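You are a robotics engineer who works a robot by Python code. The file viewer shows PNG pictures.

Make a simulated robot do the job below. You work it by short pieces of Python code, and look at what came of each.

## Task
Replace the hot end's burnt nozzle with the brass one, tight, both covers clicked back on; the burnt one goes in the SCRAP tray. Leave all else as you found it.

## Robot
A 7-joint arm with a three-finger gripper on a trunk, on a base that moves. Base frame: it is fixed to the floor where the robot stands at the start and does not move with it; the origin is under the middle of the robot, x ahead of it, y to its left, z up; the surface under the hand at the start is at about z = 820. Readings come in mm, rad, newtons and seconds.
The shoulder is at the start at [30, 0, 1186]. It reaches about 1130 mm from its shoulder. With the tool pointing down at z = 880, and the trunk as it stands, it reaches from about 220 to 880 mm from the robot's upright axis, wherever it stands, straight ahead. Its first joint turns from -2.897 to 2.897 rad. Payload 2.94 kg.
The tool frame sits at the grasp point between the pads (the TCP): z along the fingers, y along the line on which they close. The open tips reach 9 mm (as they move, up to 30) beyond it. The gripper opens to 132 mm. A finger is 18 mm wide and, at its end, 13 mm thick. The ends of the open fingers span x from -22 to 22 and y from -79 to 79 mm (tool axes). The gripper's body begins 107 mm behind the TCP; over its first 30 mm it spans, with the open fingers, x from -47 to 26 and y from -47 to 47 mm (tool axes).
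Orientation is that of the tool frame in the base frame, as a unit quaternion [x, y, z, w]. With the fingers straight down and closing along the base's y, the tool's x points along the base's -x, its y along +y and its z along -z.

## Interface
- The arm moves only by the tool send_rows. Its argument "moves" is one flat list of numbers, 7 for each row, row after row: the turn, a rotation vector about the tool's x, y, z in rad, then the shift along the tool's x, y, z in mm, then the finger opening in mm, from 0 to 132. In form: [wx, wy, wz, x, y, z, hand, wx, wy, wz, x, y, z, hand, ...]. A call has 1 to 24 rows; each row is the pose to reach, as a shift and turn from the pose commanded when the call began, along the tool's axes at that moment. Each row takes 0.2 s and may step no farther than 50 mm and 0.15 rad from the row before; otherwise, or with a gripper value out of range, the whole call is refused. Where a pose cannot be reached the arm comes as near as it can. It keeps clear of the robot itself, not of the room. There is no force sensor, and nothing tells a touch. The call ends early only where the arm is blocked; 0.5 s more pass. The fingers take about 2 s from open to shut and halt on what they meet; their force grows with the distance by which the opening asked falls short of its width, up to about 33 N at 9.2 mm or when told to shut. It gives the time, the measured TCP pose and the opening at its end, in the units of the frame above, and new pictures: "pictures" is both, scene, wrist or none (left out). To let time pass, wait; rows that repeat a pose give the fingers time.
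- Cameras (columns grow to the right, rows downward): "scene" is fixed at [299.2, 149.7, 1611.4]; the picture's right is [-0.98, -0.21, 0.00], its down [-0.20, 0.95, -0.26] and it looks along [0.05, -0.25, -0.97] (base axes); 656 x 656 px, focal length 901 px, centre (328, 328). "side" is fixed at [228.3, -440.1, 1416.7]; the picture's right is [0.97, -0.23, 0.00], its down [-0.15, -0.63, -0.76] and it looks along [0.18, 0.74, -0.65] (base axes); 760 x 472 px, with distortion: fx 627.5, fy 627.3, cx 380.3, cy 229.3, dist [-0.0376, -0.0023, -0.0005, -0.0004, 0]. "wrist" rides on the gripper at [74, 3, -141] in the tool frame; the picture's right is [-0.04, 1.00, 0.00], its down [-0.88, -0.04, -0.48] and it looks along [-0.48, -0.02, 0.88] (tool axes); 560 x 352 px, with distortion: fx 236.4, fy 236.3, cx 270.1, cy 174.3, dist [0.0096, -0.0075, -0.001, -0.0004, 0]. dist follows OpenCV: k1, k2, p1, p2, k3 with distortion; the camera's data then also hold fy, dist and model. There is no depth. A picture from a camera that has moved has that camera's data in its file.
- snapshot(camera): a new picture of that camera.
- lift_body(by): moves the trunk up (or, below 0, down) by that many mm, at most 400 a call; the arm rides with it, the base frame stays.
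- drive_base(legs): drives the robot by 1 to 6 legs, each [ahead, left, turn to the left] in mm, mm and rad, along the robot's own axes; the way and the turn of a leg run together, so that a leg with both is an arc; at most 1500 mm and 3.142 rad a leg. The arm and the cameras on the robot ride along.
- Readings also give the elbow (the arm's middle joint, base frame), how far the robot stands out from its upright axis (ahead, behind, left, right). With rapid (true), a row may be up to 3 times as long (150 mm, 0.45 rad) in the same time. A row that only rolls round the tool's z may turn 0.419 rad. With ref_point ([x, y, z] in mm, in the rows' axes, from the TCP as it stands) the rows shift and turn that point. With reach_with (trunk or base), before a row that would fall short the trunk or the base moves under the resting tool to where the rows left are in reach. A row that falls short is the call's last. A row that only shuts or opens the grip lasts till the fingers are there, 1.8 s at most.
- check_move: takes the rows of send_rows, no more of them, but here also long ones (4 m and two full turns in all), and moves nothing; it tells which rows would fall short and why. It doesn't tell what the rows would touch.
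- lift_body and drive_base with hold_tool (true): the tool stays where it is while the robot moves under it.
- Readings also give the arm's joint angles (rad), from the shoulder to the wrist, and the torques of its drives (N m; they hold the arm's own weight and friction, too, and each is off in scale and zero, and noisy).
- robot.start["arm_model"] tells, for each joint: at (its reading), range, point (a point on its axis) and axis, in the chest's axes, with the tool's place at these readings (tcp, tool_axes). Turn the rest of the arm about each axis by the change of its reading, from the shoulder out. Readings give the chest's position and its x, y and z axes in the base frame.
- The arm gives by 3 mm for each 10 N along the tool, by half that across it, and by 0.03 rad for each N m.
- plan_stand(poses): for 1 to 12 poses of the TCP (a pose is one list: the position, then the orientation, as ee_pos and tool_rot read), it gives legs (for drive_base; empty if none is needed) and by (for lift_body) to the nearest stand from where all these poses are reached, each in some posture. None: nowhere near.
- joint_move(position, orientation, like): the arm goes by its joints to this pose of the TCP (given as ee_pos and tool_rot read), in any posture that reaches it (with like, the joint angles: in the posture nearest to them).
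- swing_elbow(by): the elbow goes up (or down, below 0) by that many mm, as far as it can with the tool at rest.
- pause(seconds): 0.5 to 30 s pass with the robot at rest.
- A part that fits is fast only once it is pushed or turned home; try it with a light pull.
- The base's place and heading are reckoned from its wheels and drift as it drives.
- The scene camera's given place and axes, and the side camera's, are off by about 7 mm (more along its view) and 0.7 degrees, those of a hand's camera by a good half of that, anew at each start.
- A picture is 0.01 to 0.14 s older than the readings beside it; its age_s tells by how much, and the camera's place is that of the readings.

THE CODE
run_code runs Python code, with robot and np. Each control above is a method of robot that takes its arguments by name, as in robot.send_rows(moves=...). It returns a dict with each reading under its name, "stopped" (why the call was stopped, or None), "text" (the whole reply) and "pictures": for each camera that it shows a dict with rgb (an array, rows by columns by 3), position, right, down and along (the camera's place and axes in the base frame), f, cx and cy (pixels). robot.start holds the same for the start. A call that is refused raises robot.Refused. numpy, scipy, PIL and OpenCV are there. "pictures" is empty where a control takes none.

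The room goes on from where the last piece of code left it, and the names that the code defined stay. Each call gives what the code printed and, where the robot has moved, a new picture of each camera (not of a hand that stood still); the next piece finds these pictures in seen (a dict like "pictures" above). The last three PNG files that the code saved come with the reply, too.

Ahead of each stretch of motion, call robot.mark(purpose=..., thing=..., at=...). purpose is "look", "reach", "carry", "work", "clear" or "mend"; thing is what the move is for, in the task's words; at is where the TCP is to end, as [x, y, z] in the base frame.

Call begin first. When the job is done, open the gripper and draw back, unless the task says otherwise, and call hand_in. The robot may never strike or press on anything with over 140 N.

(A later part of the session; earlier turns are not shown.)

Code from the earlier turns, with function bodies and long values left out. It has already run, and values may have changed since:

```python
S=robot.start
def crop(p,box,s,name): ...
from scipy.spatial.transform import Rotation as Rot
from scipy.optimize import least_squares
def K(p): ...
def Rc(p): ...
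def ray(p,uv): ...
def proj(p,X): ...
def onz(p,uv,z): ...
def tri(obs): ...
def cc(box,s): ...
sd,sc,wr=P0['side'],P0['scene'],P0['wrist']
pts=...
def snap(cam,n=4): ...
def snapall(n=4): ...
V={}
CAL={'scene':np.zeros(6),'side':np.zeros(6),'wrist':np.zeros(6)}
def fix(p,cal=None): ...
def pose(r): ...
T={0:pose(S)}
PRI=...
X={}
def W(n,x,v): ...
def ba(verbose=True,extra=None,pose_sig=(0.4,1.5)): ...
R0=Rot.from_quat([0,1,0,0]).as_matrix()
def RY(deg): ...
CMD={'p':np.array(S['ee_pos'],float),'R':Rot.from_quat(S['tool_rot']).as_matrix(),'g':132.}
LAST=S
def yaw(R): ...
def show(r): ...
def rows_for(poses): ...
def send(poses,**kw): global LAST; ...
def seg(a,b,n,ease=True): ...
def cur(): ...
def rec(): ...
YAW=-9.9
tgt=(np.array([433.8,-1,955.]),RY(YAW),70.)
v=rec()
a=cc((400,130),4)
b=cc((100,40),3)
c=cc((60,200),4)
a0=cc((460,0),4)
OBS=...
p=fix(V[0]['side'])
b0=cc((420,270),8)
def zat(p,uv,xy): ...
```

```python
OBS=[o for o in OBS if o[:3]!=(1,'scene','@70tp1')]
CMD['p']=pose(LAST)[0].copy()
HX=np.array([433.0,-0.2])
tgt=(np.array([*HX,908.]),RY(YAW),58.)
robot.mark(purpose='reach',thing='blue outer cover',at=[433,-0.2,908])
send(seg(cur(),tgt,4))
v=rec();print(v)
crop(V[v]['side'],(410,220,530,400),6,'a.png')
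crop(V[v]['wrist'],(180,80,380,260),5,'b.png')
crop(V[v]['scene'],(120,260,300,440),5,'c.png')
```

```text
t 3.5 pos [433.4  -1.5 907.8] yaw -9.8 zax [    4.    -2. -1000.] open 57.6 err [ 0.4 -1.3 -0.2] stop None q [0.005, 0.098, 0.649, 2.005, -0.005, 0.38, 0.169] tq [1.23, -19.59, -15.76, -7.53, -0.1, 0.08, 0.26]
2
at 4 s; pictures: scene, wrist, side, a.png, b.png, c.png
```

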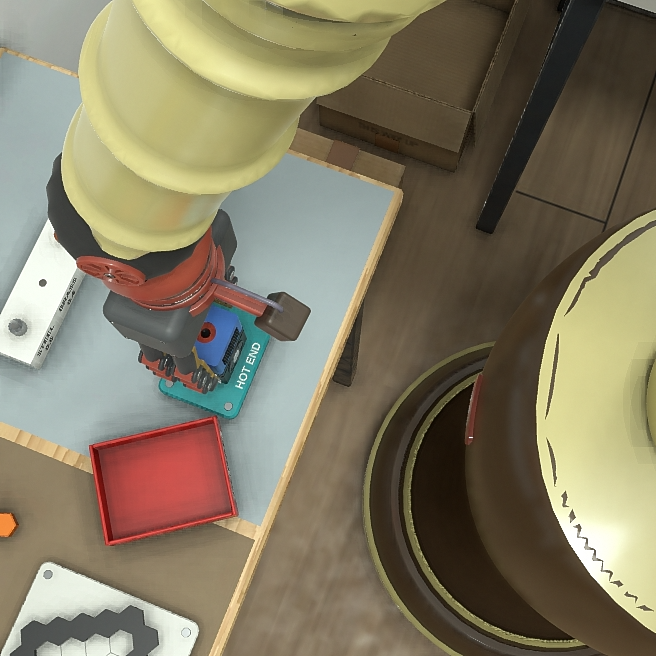

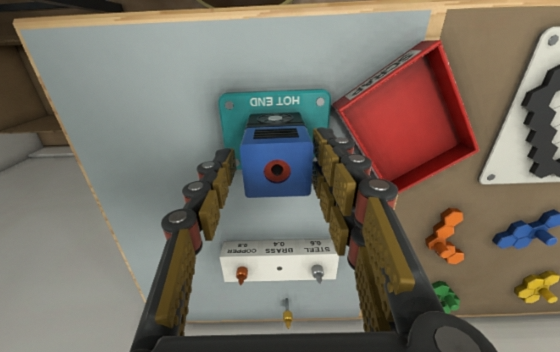

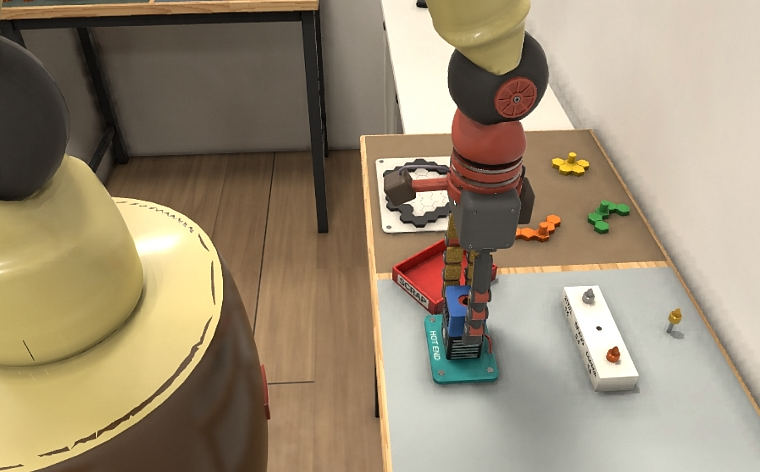

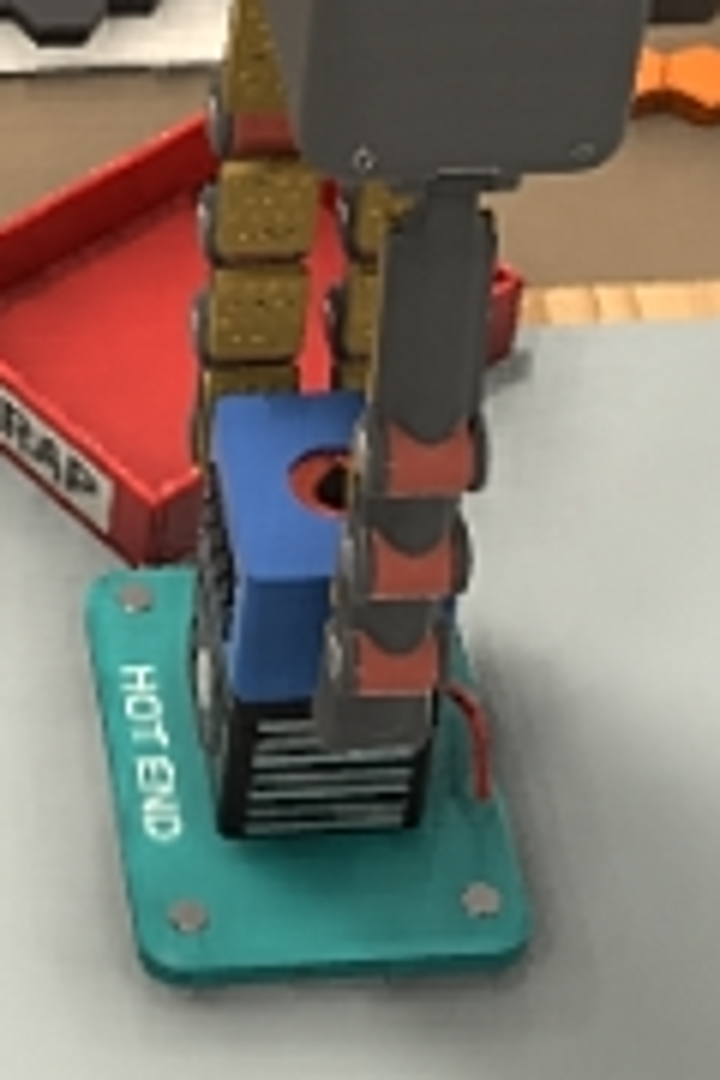

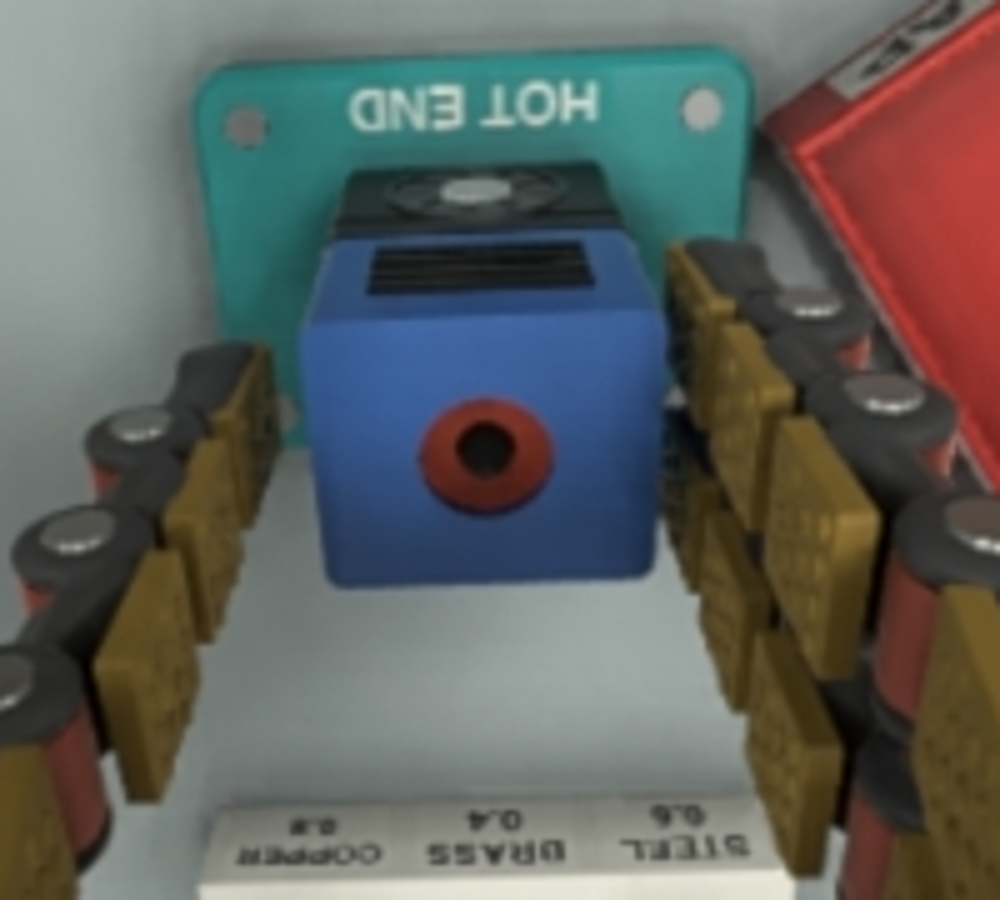

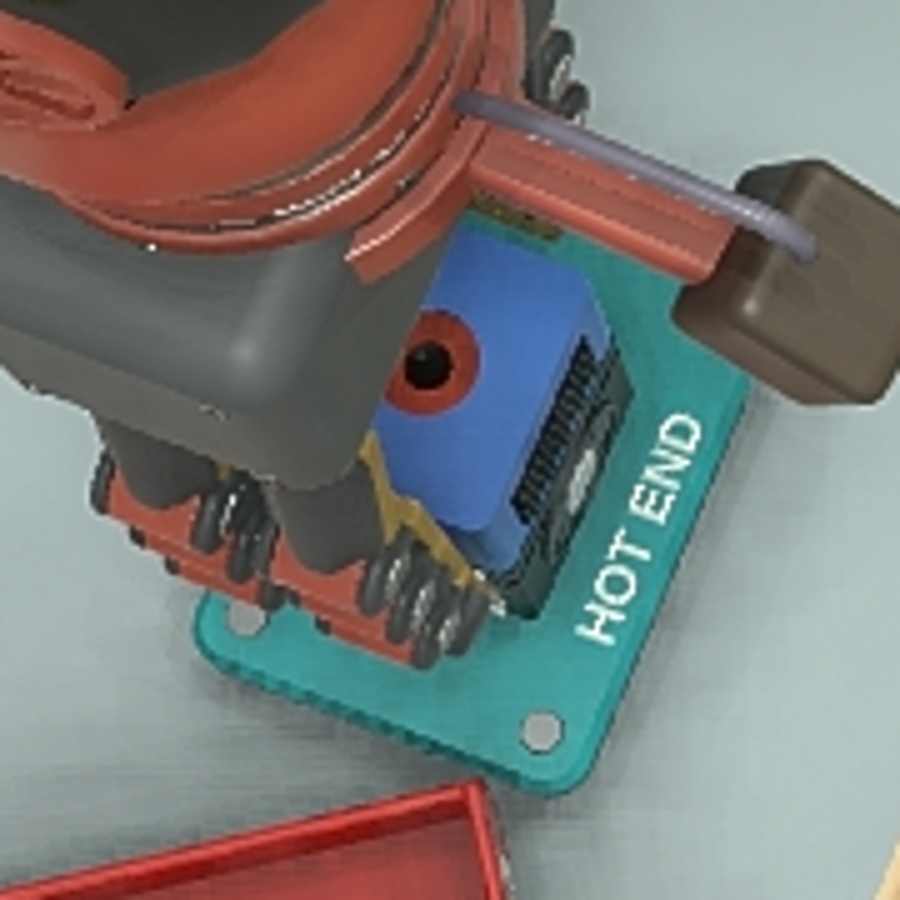

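```python
b=cc((180,80),5);a=cc((410,220),6)
OBS+=[(2,'wrist',n,b(*u),s) for n,u,s in [('screw_nr',(246,126),.3),('screw_nl',(702,109),.3),('hole',(487,457),.4)]]
OBS+=[(2,'side',n,a(*u),s) for n,u,s in [('@b3',(363,158),.3),('@b4',(583,152),.4)]]
p=CMD['p']+[0,1.0,0]
send([(p,CMD['R'],50),(p,CMD['R'],30)])
G_blue=dict(cmd=cur(),meas=pose(LAST),open=LAST['opening'])
v=rec();print(v)
crop(V[v]['side'],(410,220,530,400),6,'a.png')
crop(V[v]['wrist'],(180,80,380,260),5,'b.png')
```

```text
t 4.6 pos [434.7   0.8 908.8] yaw -9.8 zax [    4.    -2. -1000.] open 45.6 err [1.7 0.  0.8] stop None q [0.005, 0.096, 0.649, 2.007, 0.0, 0.382, 0.164] tq [3.62, -18.34, -14.08, -7.02, -0.75, 0.54, 0.34]
3
at 5 s; pictures: scene, wrist, side, a.png, b.png
```

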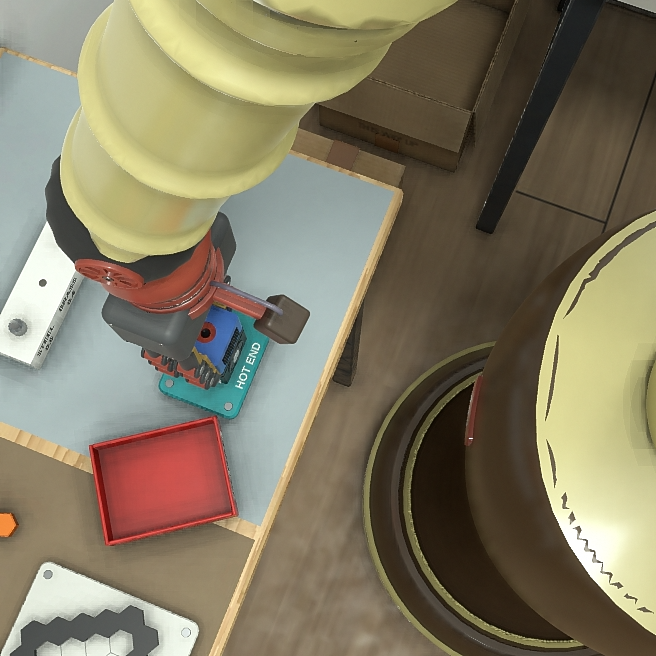

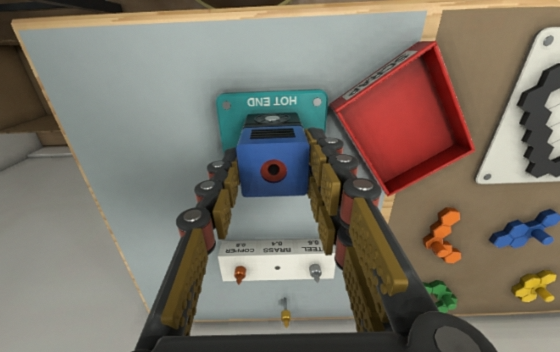

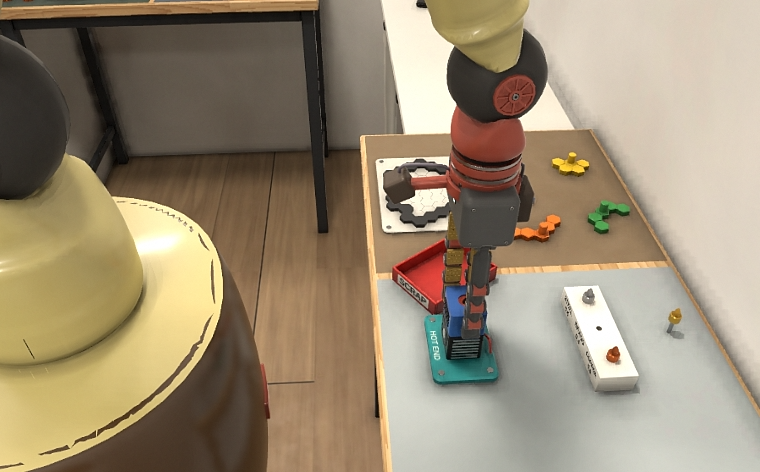

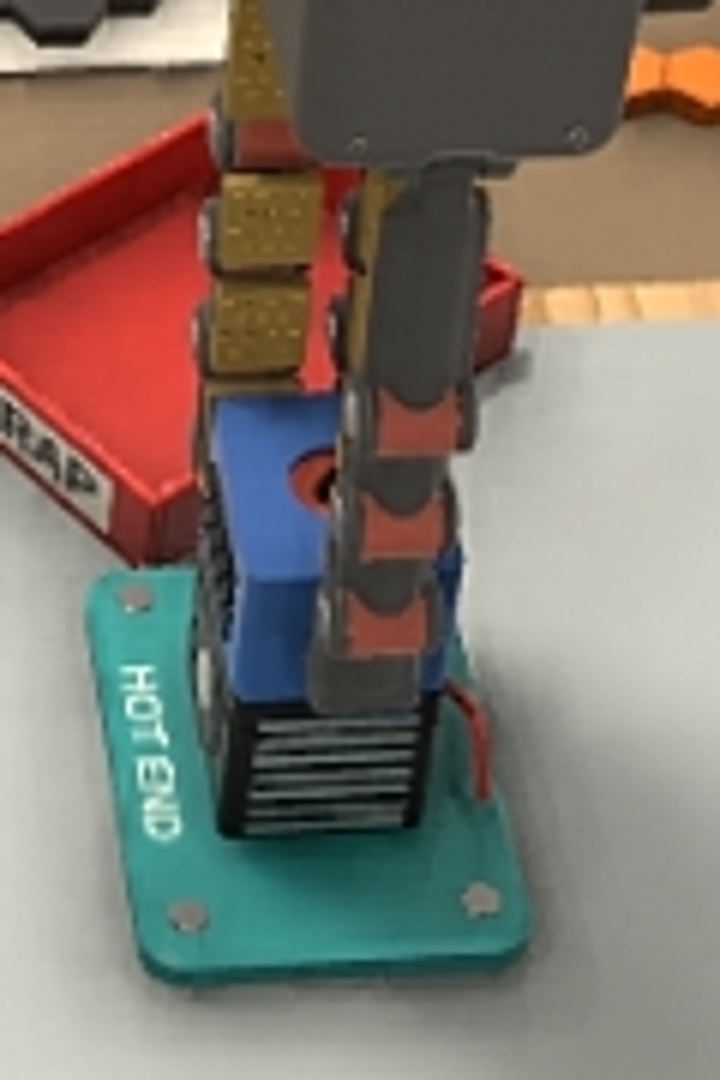

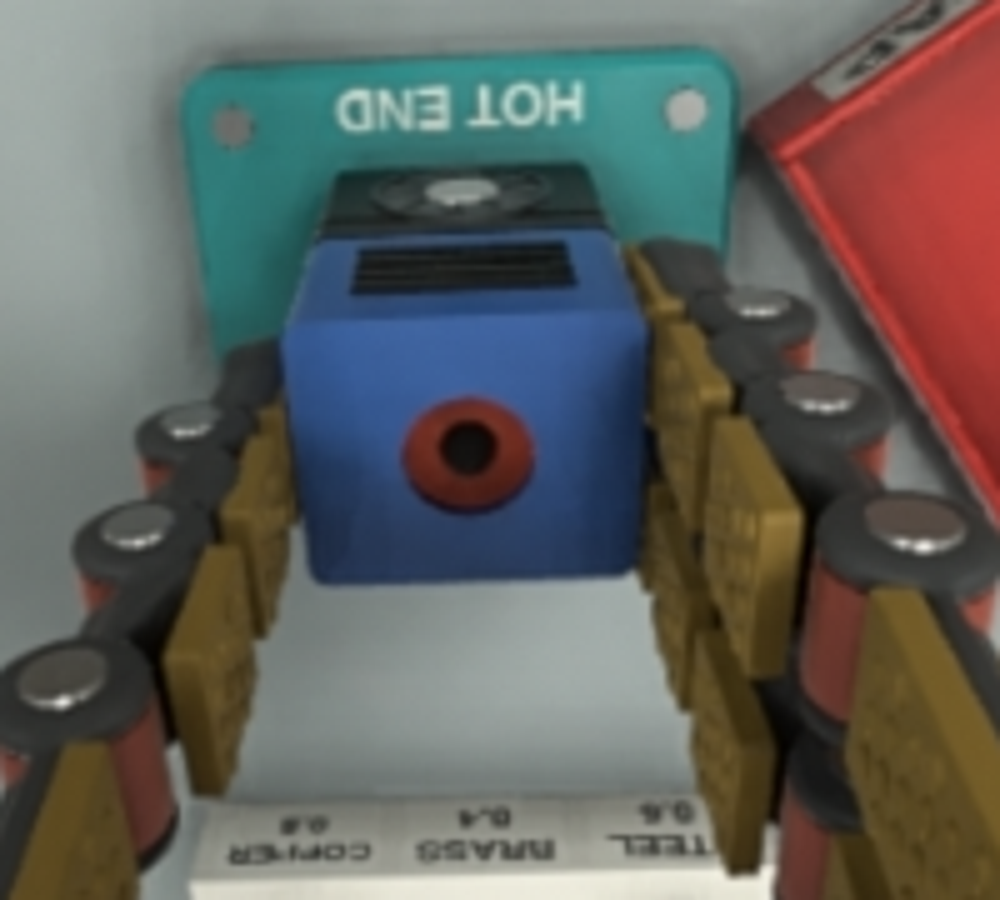

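```python
b=cc((180,80),5)
OBS+=[(3,'wrist',n,b(*u),s) for n,u,s in [('screw_nr',(232,126),.3),('screw_nl',(685,109),.3),('hole',(469,455),.4)]]
robot.mark(purpose='work',thing='blue outer cover',at=[433,0.8,958])
p,R,g=cur()
send([(p+[0,0,dz],R,g) for dz in (3,7,12,20,30,41,50)])
v=rec();print(v)
crop(V[v]['side'],(410,220,530,400),6,'a.png')
crop(V[v]['wrist'],(180,60,380,240),5,'b.png')
crop(V[v]['scene'],(120,260,300,440),5,'c.png')
```

```text
t 6.4 pos [433.   -0.6 958.1] yaw -9.8 zax [    4.    -4. -1000.] open 45.6 err [ 0.  -1.4  0.1] stop None q [0.003, 0.012, 0.592, 2.039, -0.007, 0.49, 0.173] tq [1.1, -16.44, -16.69, -9.96, 0.0, 0.21, 0.26]
4
at 6 s; pictures: scene, wrist, side, a.png, b.png, c.png
```

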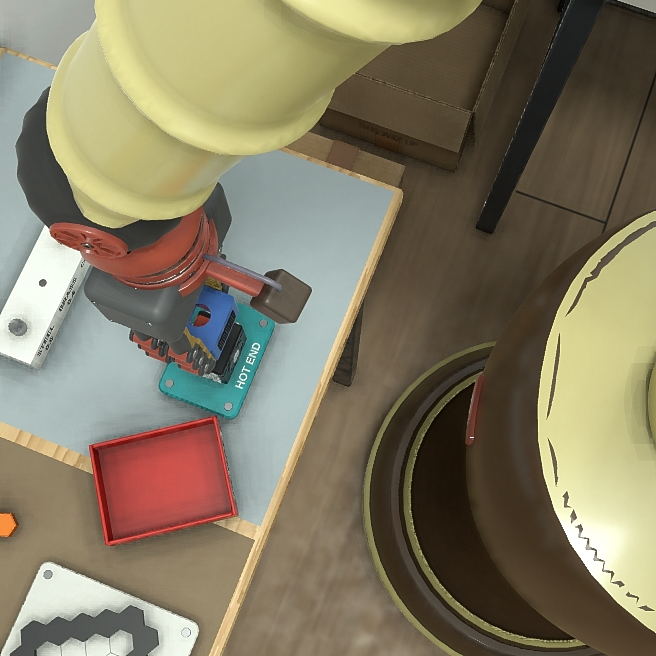

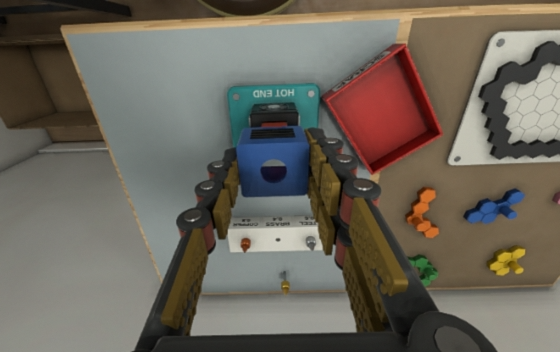

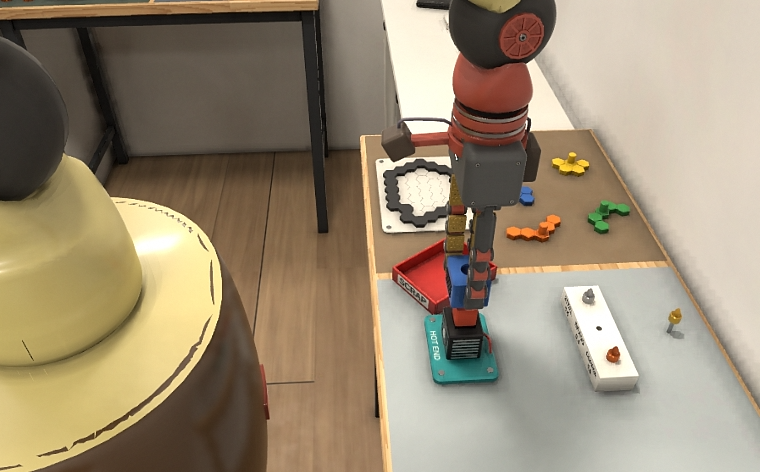

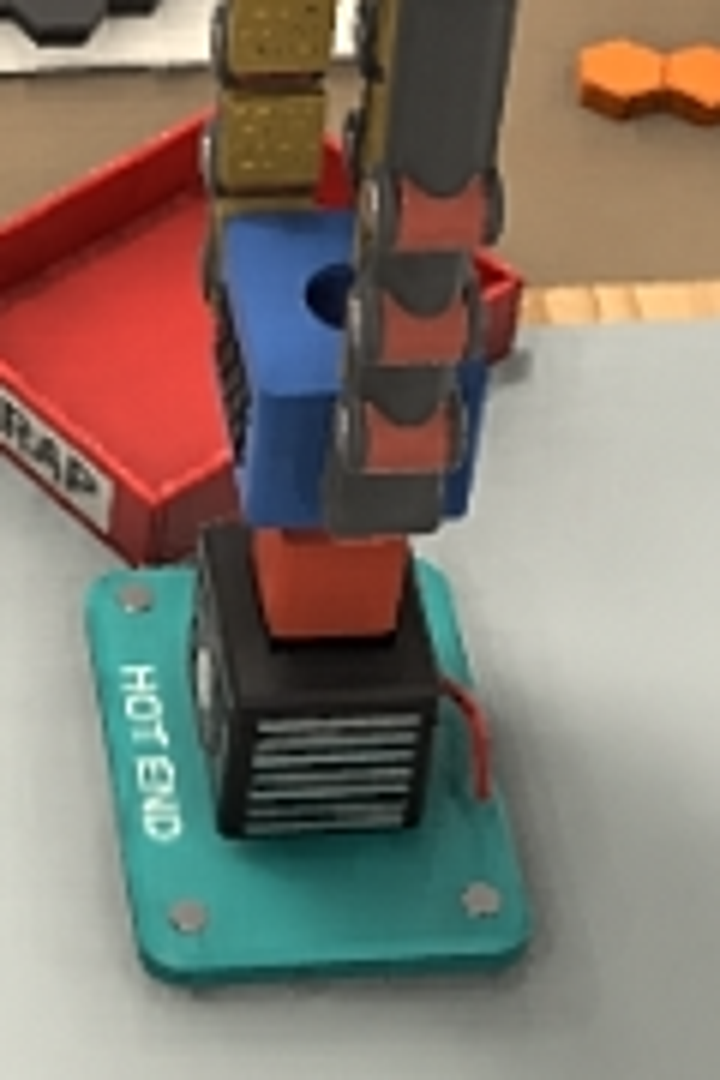

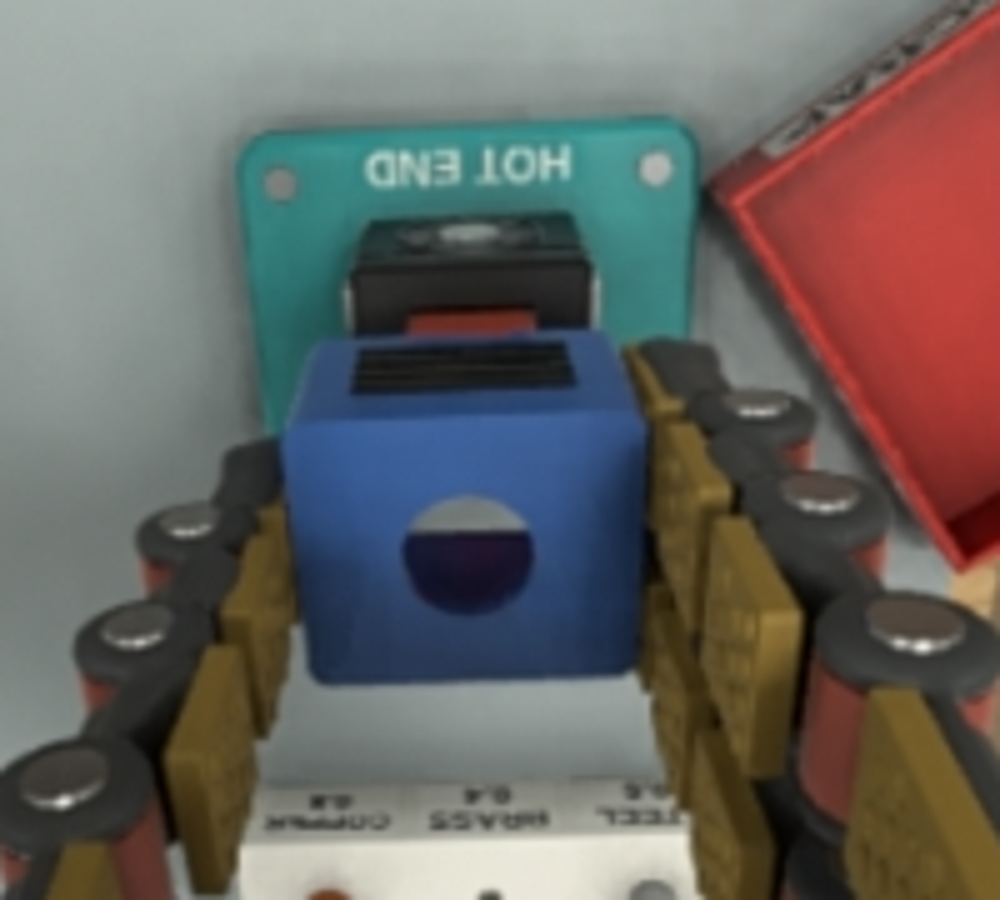

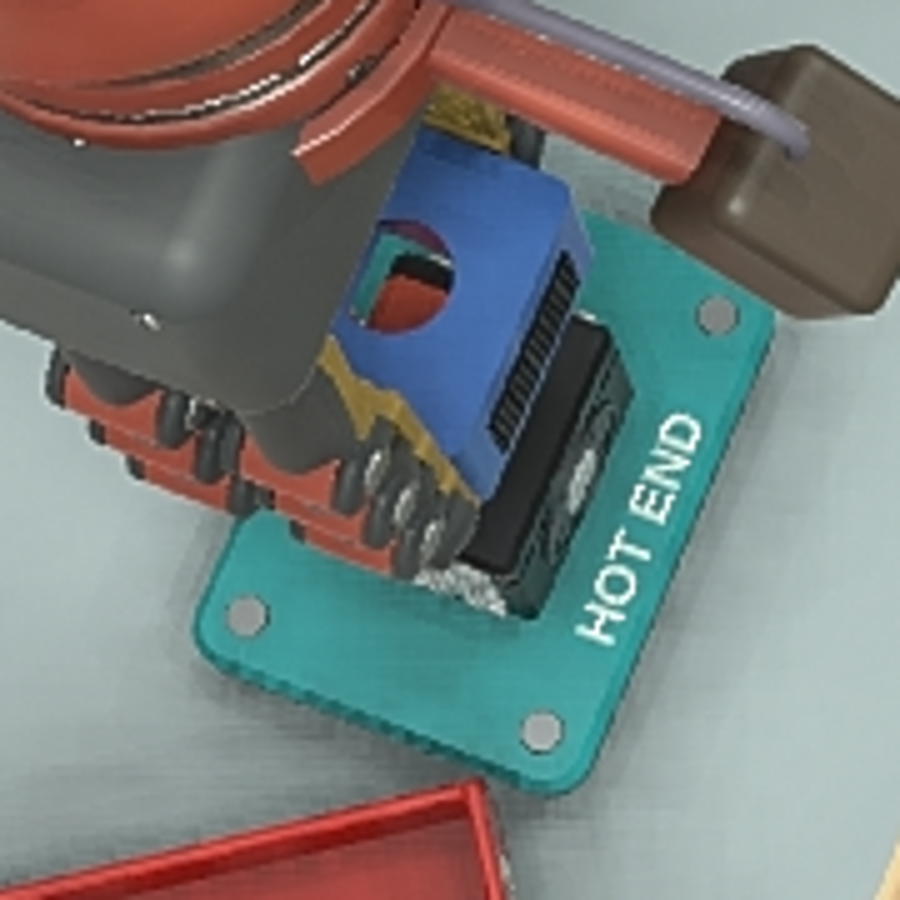

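```python
print(onz(fix(V[0]['scene']),(402,190),820),onz(fix(V[1]['scene']),(0,48),820))
from scipy.interpolate import CubicSpline, PchipInterpolator
def bez(ctrl,n,ease=True):
    ctrl=np.array(ctrl,float); ts=np.linspace(0,1,400); from math import comb
    k=len(ctrl)-1; B=np.array([comb(k,i)*ts**i*(1-ts)**(k-i) for i in range(k+1)]).T@ctrl
    L=np.r_[0,np.cumsum(np.linalg.norm(np.diff(B,axis=0),axis=1))]; s=np.arange(1,n+1)/n
    if ease: s=0.4*s+0.6*(3*s*s-2*s**3)
    return np.array([np.interp(s*L[-1],L,B[:,j]) for j in range(3)]).T,s
def path(ctrl,n,R1=None,g1=None,start=None,gspan=(0,1),rspan=(0,1)):
    p0,Ra,g0=start or cur(); R1=Ra if R1 is None else R1; g1=g0 if g1 is None else g1
    Pp,s=bez([p0]+list(ctrl),n); w=Rot.from_matrix(R1@Ra.T).as_rotvec()
    f=lambda x,sp: min(1,max(0,(x-sp[0])/(sp[1]-sp[0])))
    return [(q,Rot.from_rotvec(w*f(t,rspan)).as_matrix()@Ra,g0+(g1-g0)*f(t,gspan)) for q,t in zip(Pp,s)]
BP=np.array([490,-150.])
robot.mark(purpose='carry',thing='blue outer cover',at=[*BP,857])
pl=path([[455,-80,965],[*BP,960],[*BP,868]],8)
pl+=[(np.array([*BP,z]),CMD['R'],CMD['g']) for z in (861,857)]
send(pl)
v=rec();print(v)
crop(V[v]['side'],(410,270,530,400),7,'a.png')
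crop(V[v]['side'],(480,340,660,472),5,'b.png')
crop(V[v]['scene'],(150,280,290,420),6,'c.png')
```

```text
[ 300.94 -187.62  820.  ] [ 710.14 -254.55  820.  ]
t 9.4 pos [ 489.6 -152.4  857.8] yaw -9.8 zax [    4.    -2. -1000.] open 45.6 err [-0.4 -2.4  0.8] stop None q [0.321, 0.323, 0.641, 1.775, -0.002, 0.394, -0.15] tq [0.94, -24.59, -17.55, -8.78, -0.02, 0.16, 0.23]
5
at 9 s; pictures: scene, wrist, side, a.png, b.png, c.png
```

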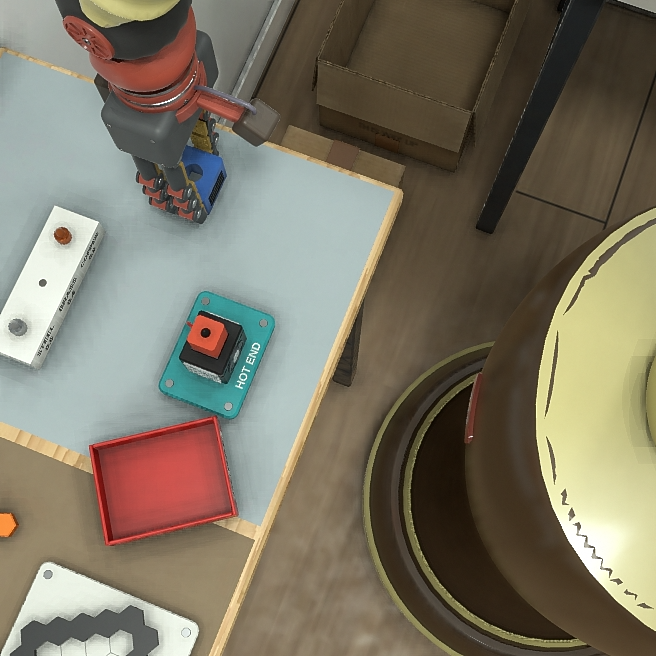

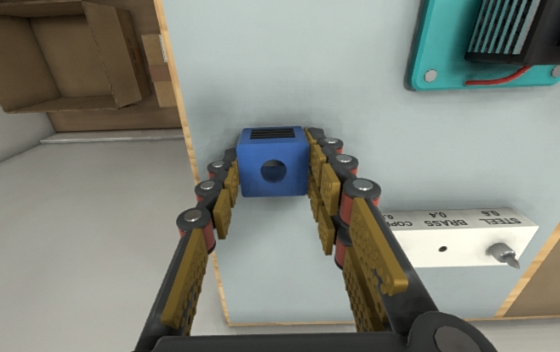

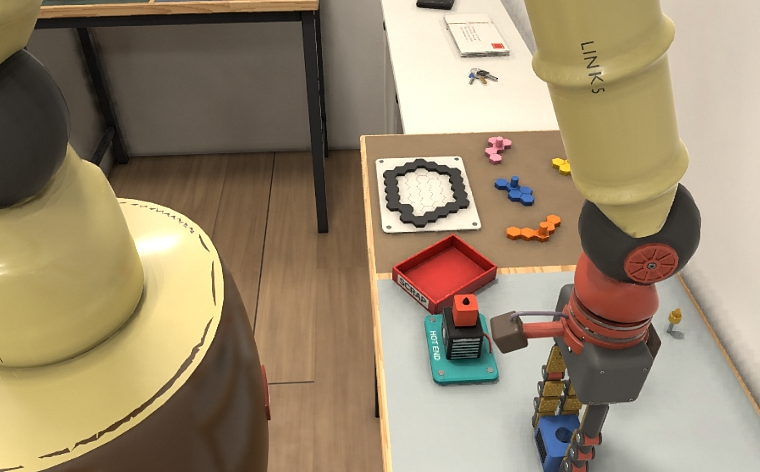

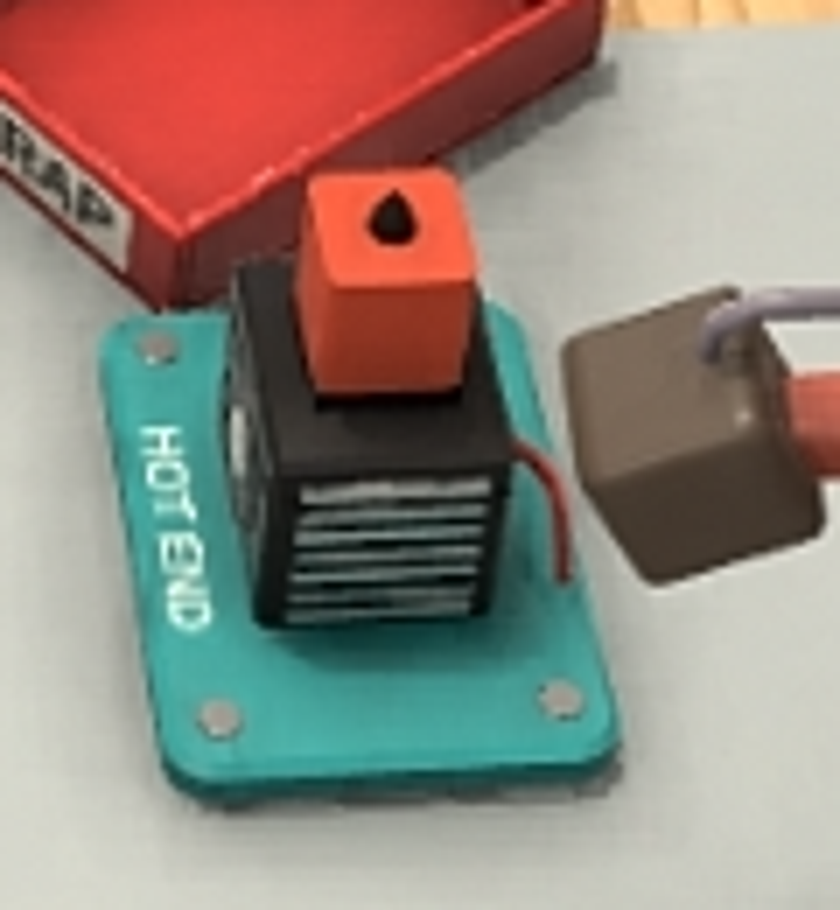

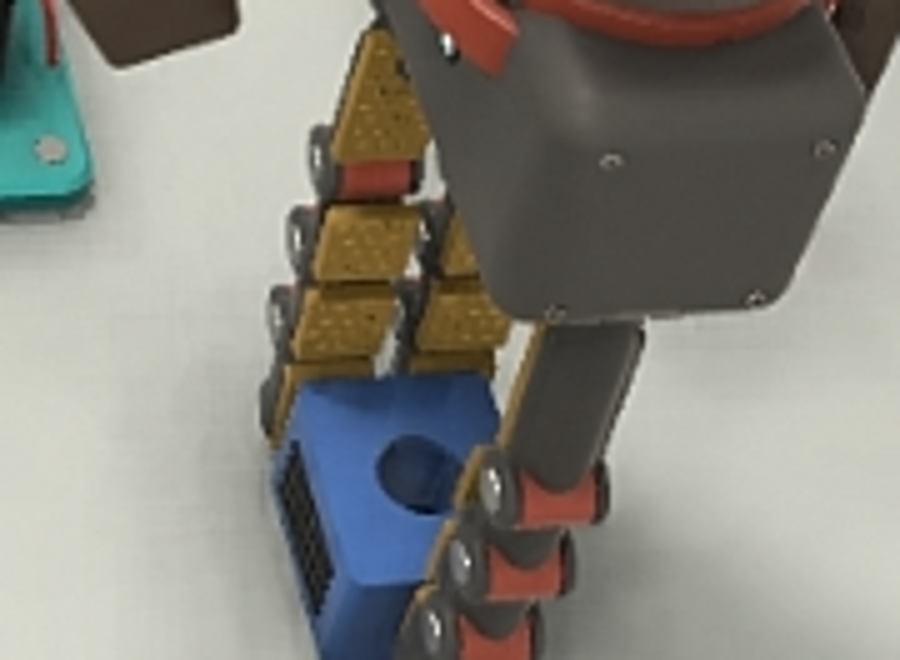

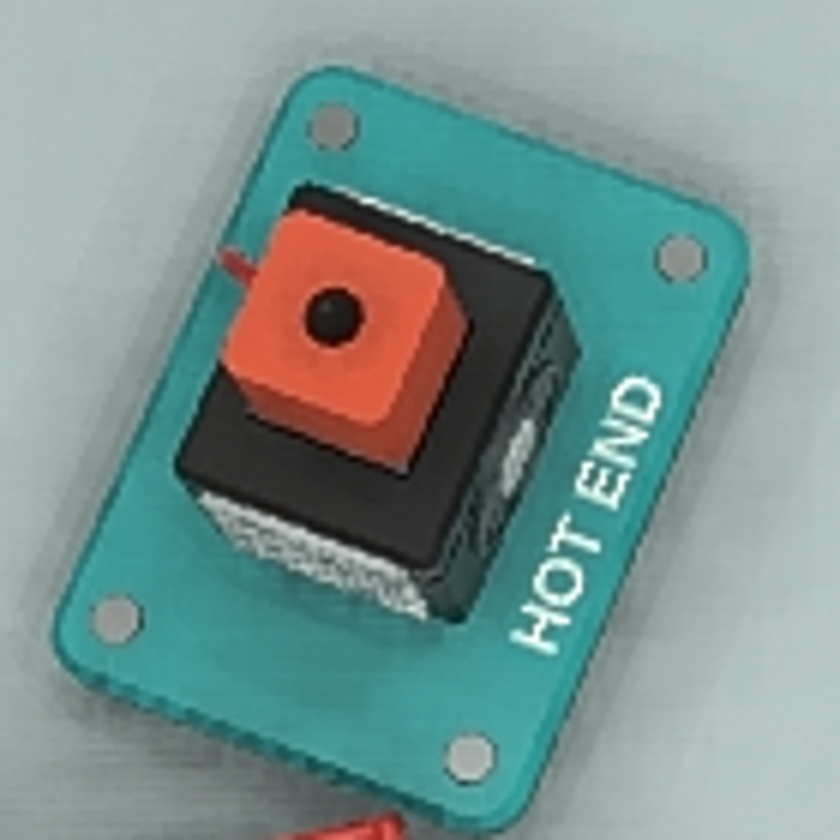

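```python
a=cc((410,270),7);b=cc((480,340),5);c=cc((150,280),6)
OBS+=[(5,'side',n,b(*u),s) for n,u,s in [('@b1',(611,161),.3),('@b2',(825,148),.3),('@b3',(555,314),.4),('@b4',(755,298),.3)]]
OBS+=[(5,'wrist','screw_fr',(431,75.5),.6),(5,'wrist','rackhole',(442.5,248.5),.6),(5,'wrist','screw_fl',(556,71),1)]
OBS+=[(5,'side',n,a(*u),s) for n,u,s in [('r_fl',(455,166),.7),('r_nl',(304,172),.7),('r_nr',(330,287),.7),('r_fr',(480,281),.7),('r_hole',(391,225),.5),('ntip',(394,188),.6),('k_nr',(275,473),.7),('k_nl',(234,260),.7),('k_fr',(515,462),.7)]]
OBS+=[(5,'scene',n,c(*u),s) for n,u,s in [('r_fr',(283,201),.7),('r_nr',(450,261),.7),('r_nl',(386,433),.7),('r_fl',(215,368),.7),('r_hole',(333,318),.4),('k_nr',(554,274),.7),('k_nl',(438,571),.7),('k_fr',(300,180),.7),('screw_fr',(332,126),.3)]]
OBS=[o for o in OBS if o[2]!='ntip']
ba(False)
for n in X:
    if n[0]!='@': print(n,X[n])
p=fix(V[5]['side'])
print('red bottom',zat(p,a(315,394),X['r_nr'][:2]),zat(p,a(463,389),X['r_fr'][:2]),'tip',zat(p,a(394,188),X['r_hole'][:2]))
print('plate bottom', zat(p,a(400,797),onz(p,a(400,777),X['screw_nr'][2]-0.5)[:2]))
print(CAL)
crop(V[5]['wrist'],(200,100,350,220),6,'a.png')
crop(V[4]['wrist'],(200,100,350,220),6,'b.png')
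```

```text
brass_foot [692.15 -35.86 819.63]
brass_head [691.97 -35.9  845.81]
brass_tip [690.91 -35.2  861.92]
copper [586.94 -72.17 850.66]
hole [433.34  -0.57 905.23]
rackhole [594.66 -28.34 844.76]
screw_fl [467.9   33.7  829.26]
screw_fr [454.18 -44.56 830.76]
screw_nl [412.83  43.17 830.46]
screw_nr [399.21 -35.04 830.81]
steel [602.26  15.55 850.71]
top_fl [456.65  18.83 905.6 ]
top_fr [449.01 -25.79 905.05]
top_nl [417.88  25.41 906.71]
top_nr [410.56 -19.27 905.64]
k_fr [448.72 -25.83 870.14]
k_nl [417.25  24.71 871.36]
k_nr [410.78 -19.55 870.77]
r_fl [447.45   9.32 902.17]
r_fr [443.67 -14.74 902.07]
r_hole [433.59  -0.43 902.2 ]
r_nl [423.24  13.42 902.47]
r_nr [419.98 -11.03 902.71]
red bottom [419.43 -10.79 877.36] [443.06 -14.44 876.27] tip [433.21  -0.26 910.51]
plate bottom [424.13 -52.33 825.13]
{'scene': array([-1.8 ,  4.79, 11.92,  7.67,  0.38, -8.46]), 'side': array([5.07, 2.23, 6.01, 1.22, 3.86, 1.91]), 'wrist': array([-2.06, -1.67,  6.51, -2.58, -1.68,  2.54])}
at 9 s; pictures: a.png, b.png
```

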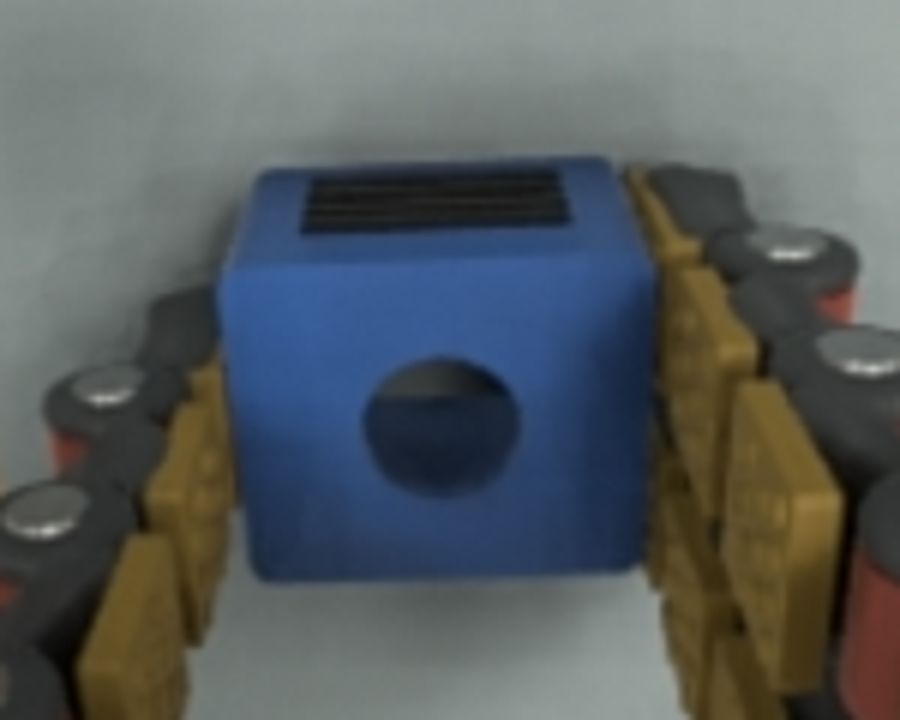

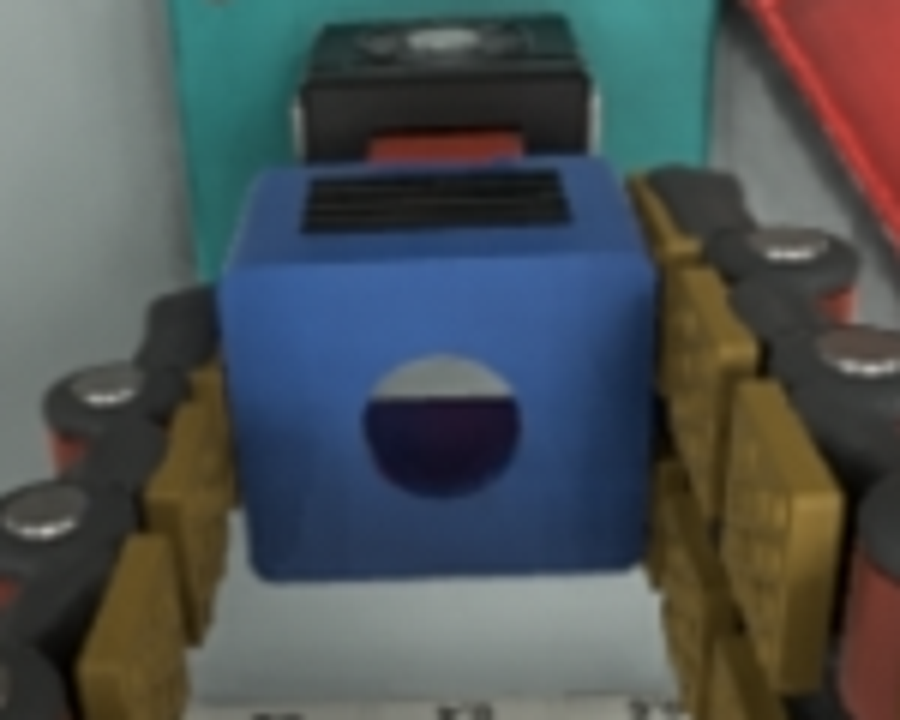

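```python
B_put=dict(cmd=cur(),meas=pose(LAST))
robot.mark(purpose='clear',thing='blue outer cover',at=[490,-150,895])
p,R,g=cur()
send([(p,R,58),(p+[0,0,10],R,58),(p+[0,0,34],R,58)])
robot.mark(purpose='reach',thing='red inner cover',at=[433.4,0.3,912])
H=np.array([433.3,1.6])
pl=path([[490,-150,965],[450,-40,975],[*H,985],[*H,940]],8,g1=40)
pl+=[(np.array([*H,z]),R,40) for z in (926,916,912)]
send(pl)
v=rec();print(v)
crop(V[v]['side'],(410,220,530,400),6,'a.png')
crop(V[v]['wrist'],(200,100,350,220),6,'b.png')
crop(V[v]['scene'],(120,120,300,440),3,'c.png')
```

```text
t 10.9 pos [ 491.7 -151.7  891.4] yaw -9.8 zax [    4.    -2. -1000.] open 58.0 err [ 1.7 -1.7  0.4] stop None q [0.319, 0.267, 0.611, 1.798, -0.002, 0.457, -0.15] tq [0.19, -23.11, -17.78, -10.03, -0.16, 0.13, 0.32]
t 14.0 pos [432.8  -0.3 912.4] yaw -10.1 zax [   -4.    -4. -1000.] open 40.0 err [-0.5 -1.9  0.4] stop None q [0.003, 0.082, 0.658, 1.998, -0.005, 0.401, 0.176] tq [0.82, -19.0, -16.66, -9.11, -0.09, 0.33, 0.24]
6
at 14 s; pictures: scene, wrist, side, a.png, b.png, c.png
```

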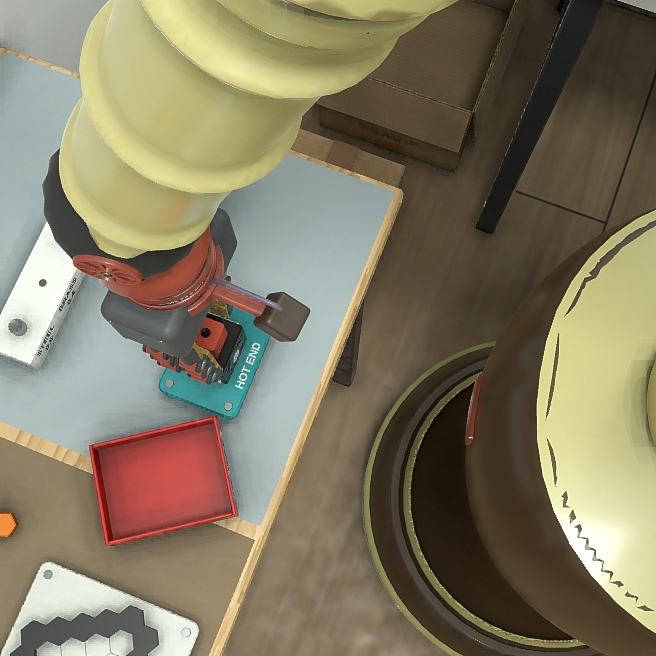

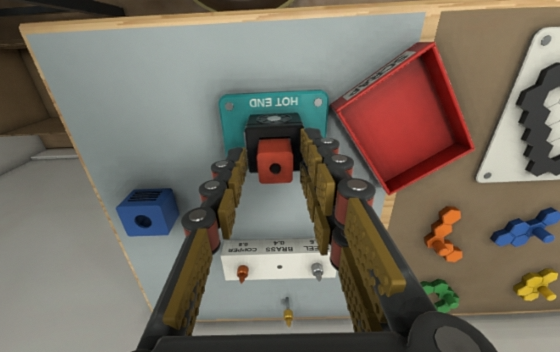

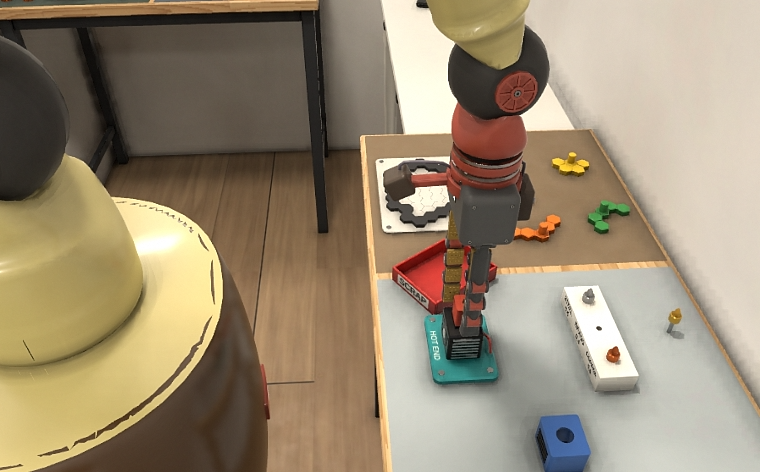

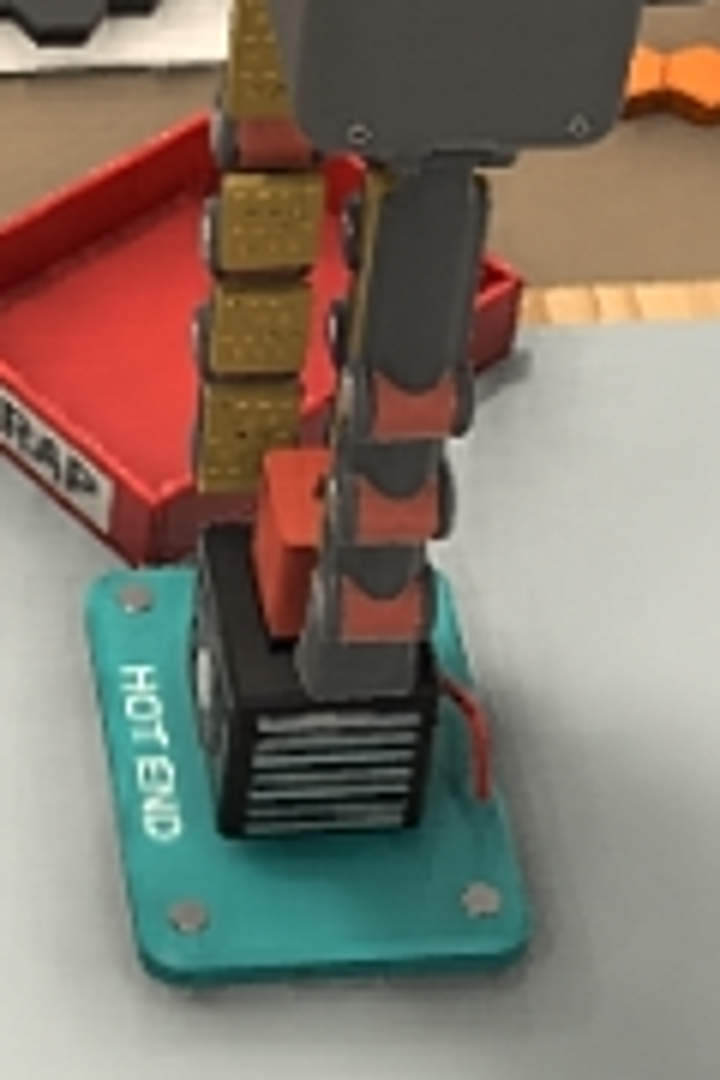

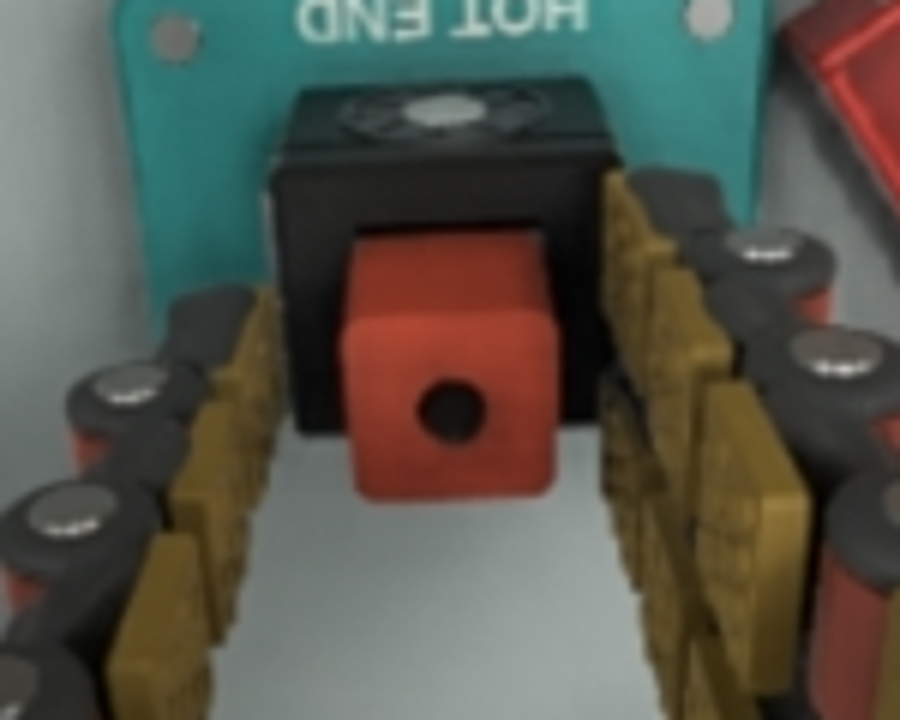

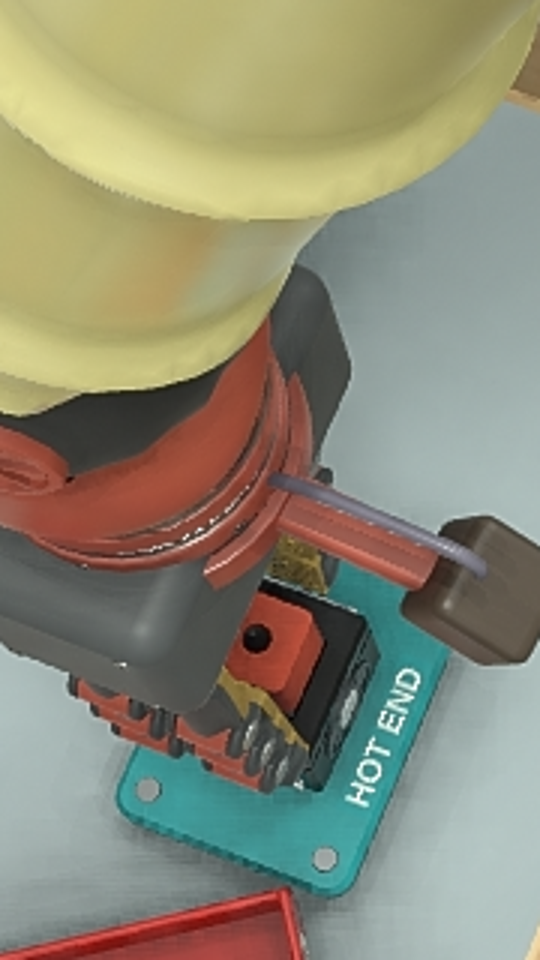

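```python
b=cc((200,100),6);a=cc((410,220),6)
OBS+=[(6,'wrist',n,b(*u),s) for n,u,s in [('screw_nr',(176,38),.3),('screw_nl',(709,17),.3),('r_hole',(452,410),.4),('k_nr',(272,165),.8),('k_nl',(620,153),.8)]]
OBS+=[(6,'side',n,a(*u),s) for n,u,s in [('@b3',(359,134),.3),('@b4',(579,126),.3)]]
p,R,g=cur(); p=p+[0.6,0.7,0]
send([(p,R,30),(p,R,10)])
G_red=dict(cmd=cur(),meas=pose(LAST),open=LAST['opening'])
v=rec();print(v)
crop(V[v]['side'],(410,220,530,400),6,'a.png')
crop(V[v]['wrist'],(200,100,350,220),6,'b.png')
```

```text
t 15.9 pos [434.    0.5 912.3] yaw -10.0 zax [    6.    -5. -1000.] open 23.9 err [ 0.1 -1.8  0.3] stop None q [0.002, 0.08, 0.66, 2.0, -0.005, 0.393, 0.178] tq [1.5, -17.81, -15.2, -7.37, -0.2, 0.35, 0.23]
7
at 16 s; pictures: scene, wrist, side, a.png, b.png
```

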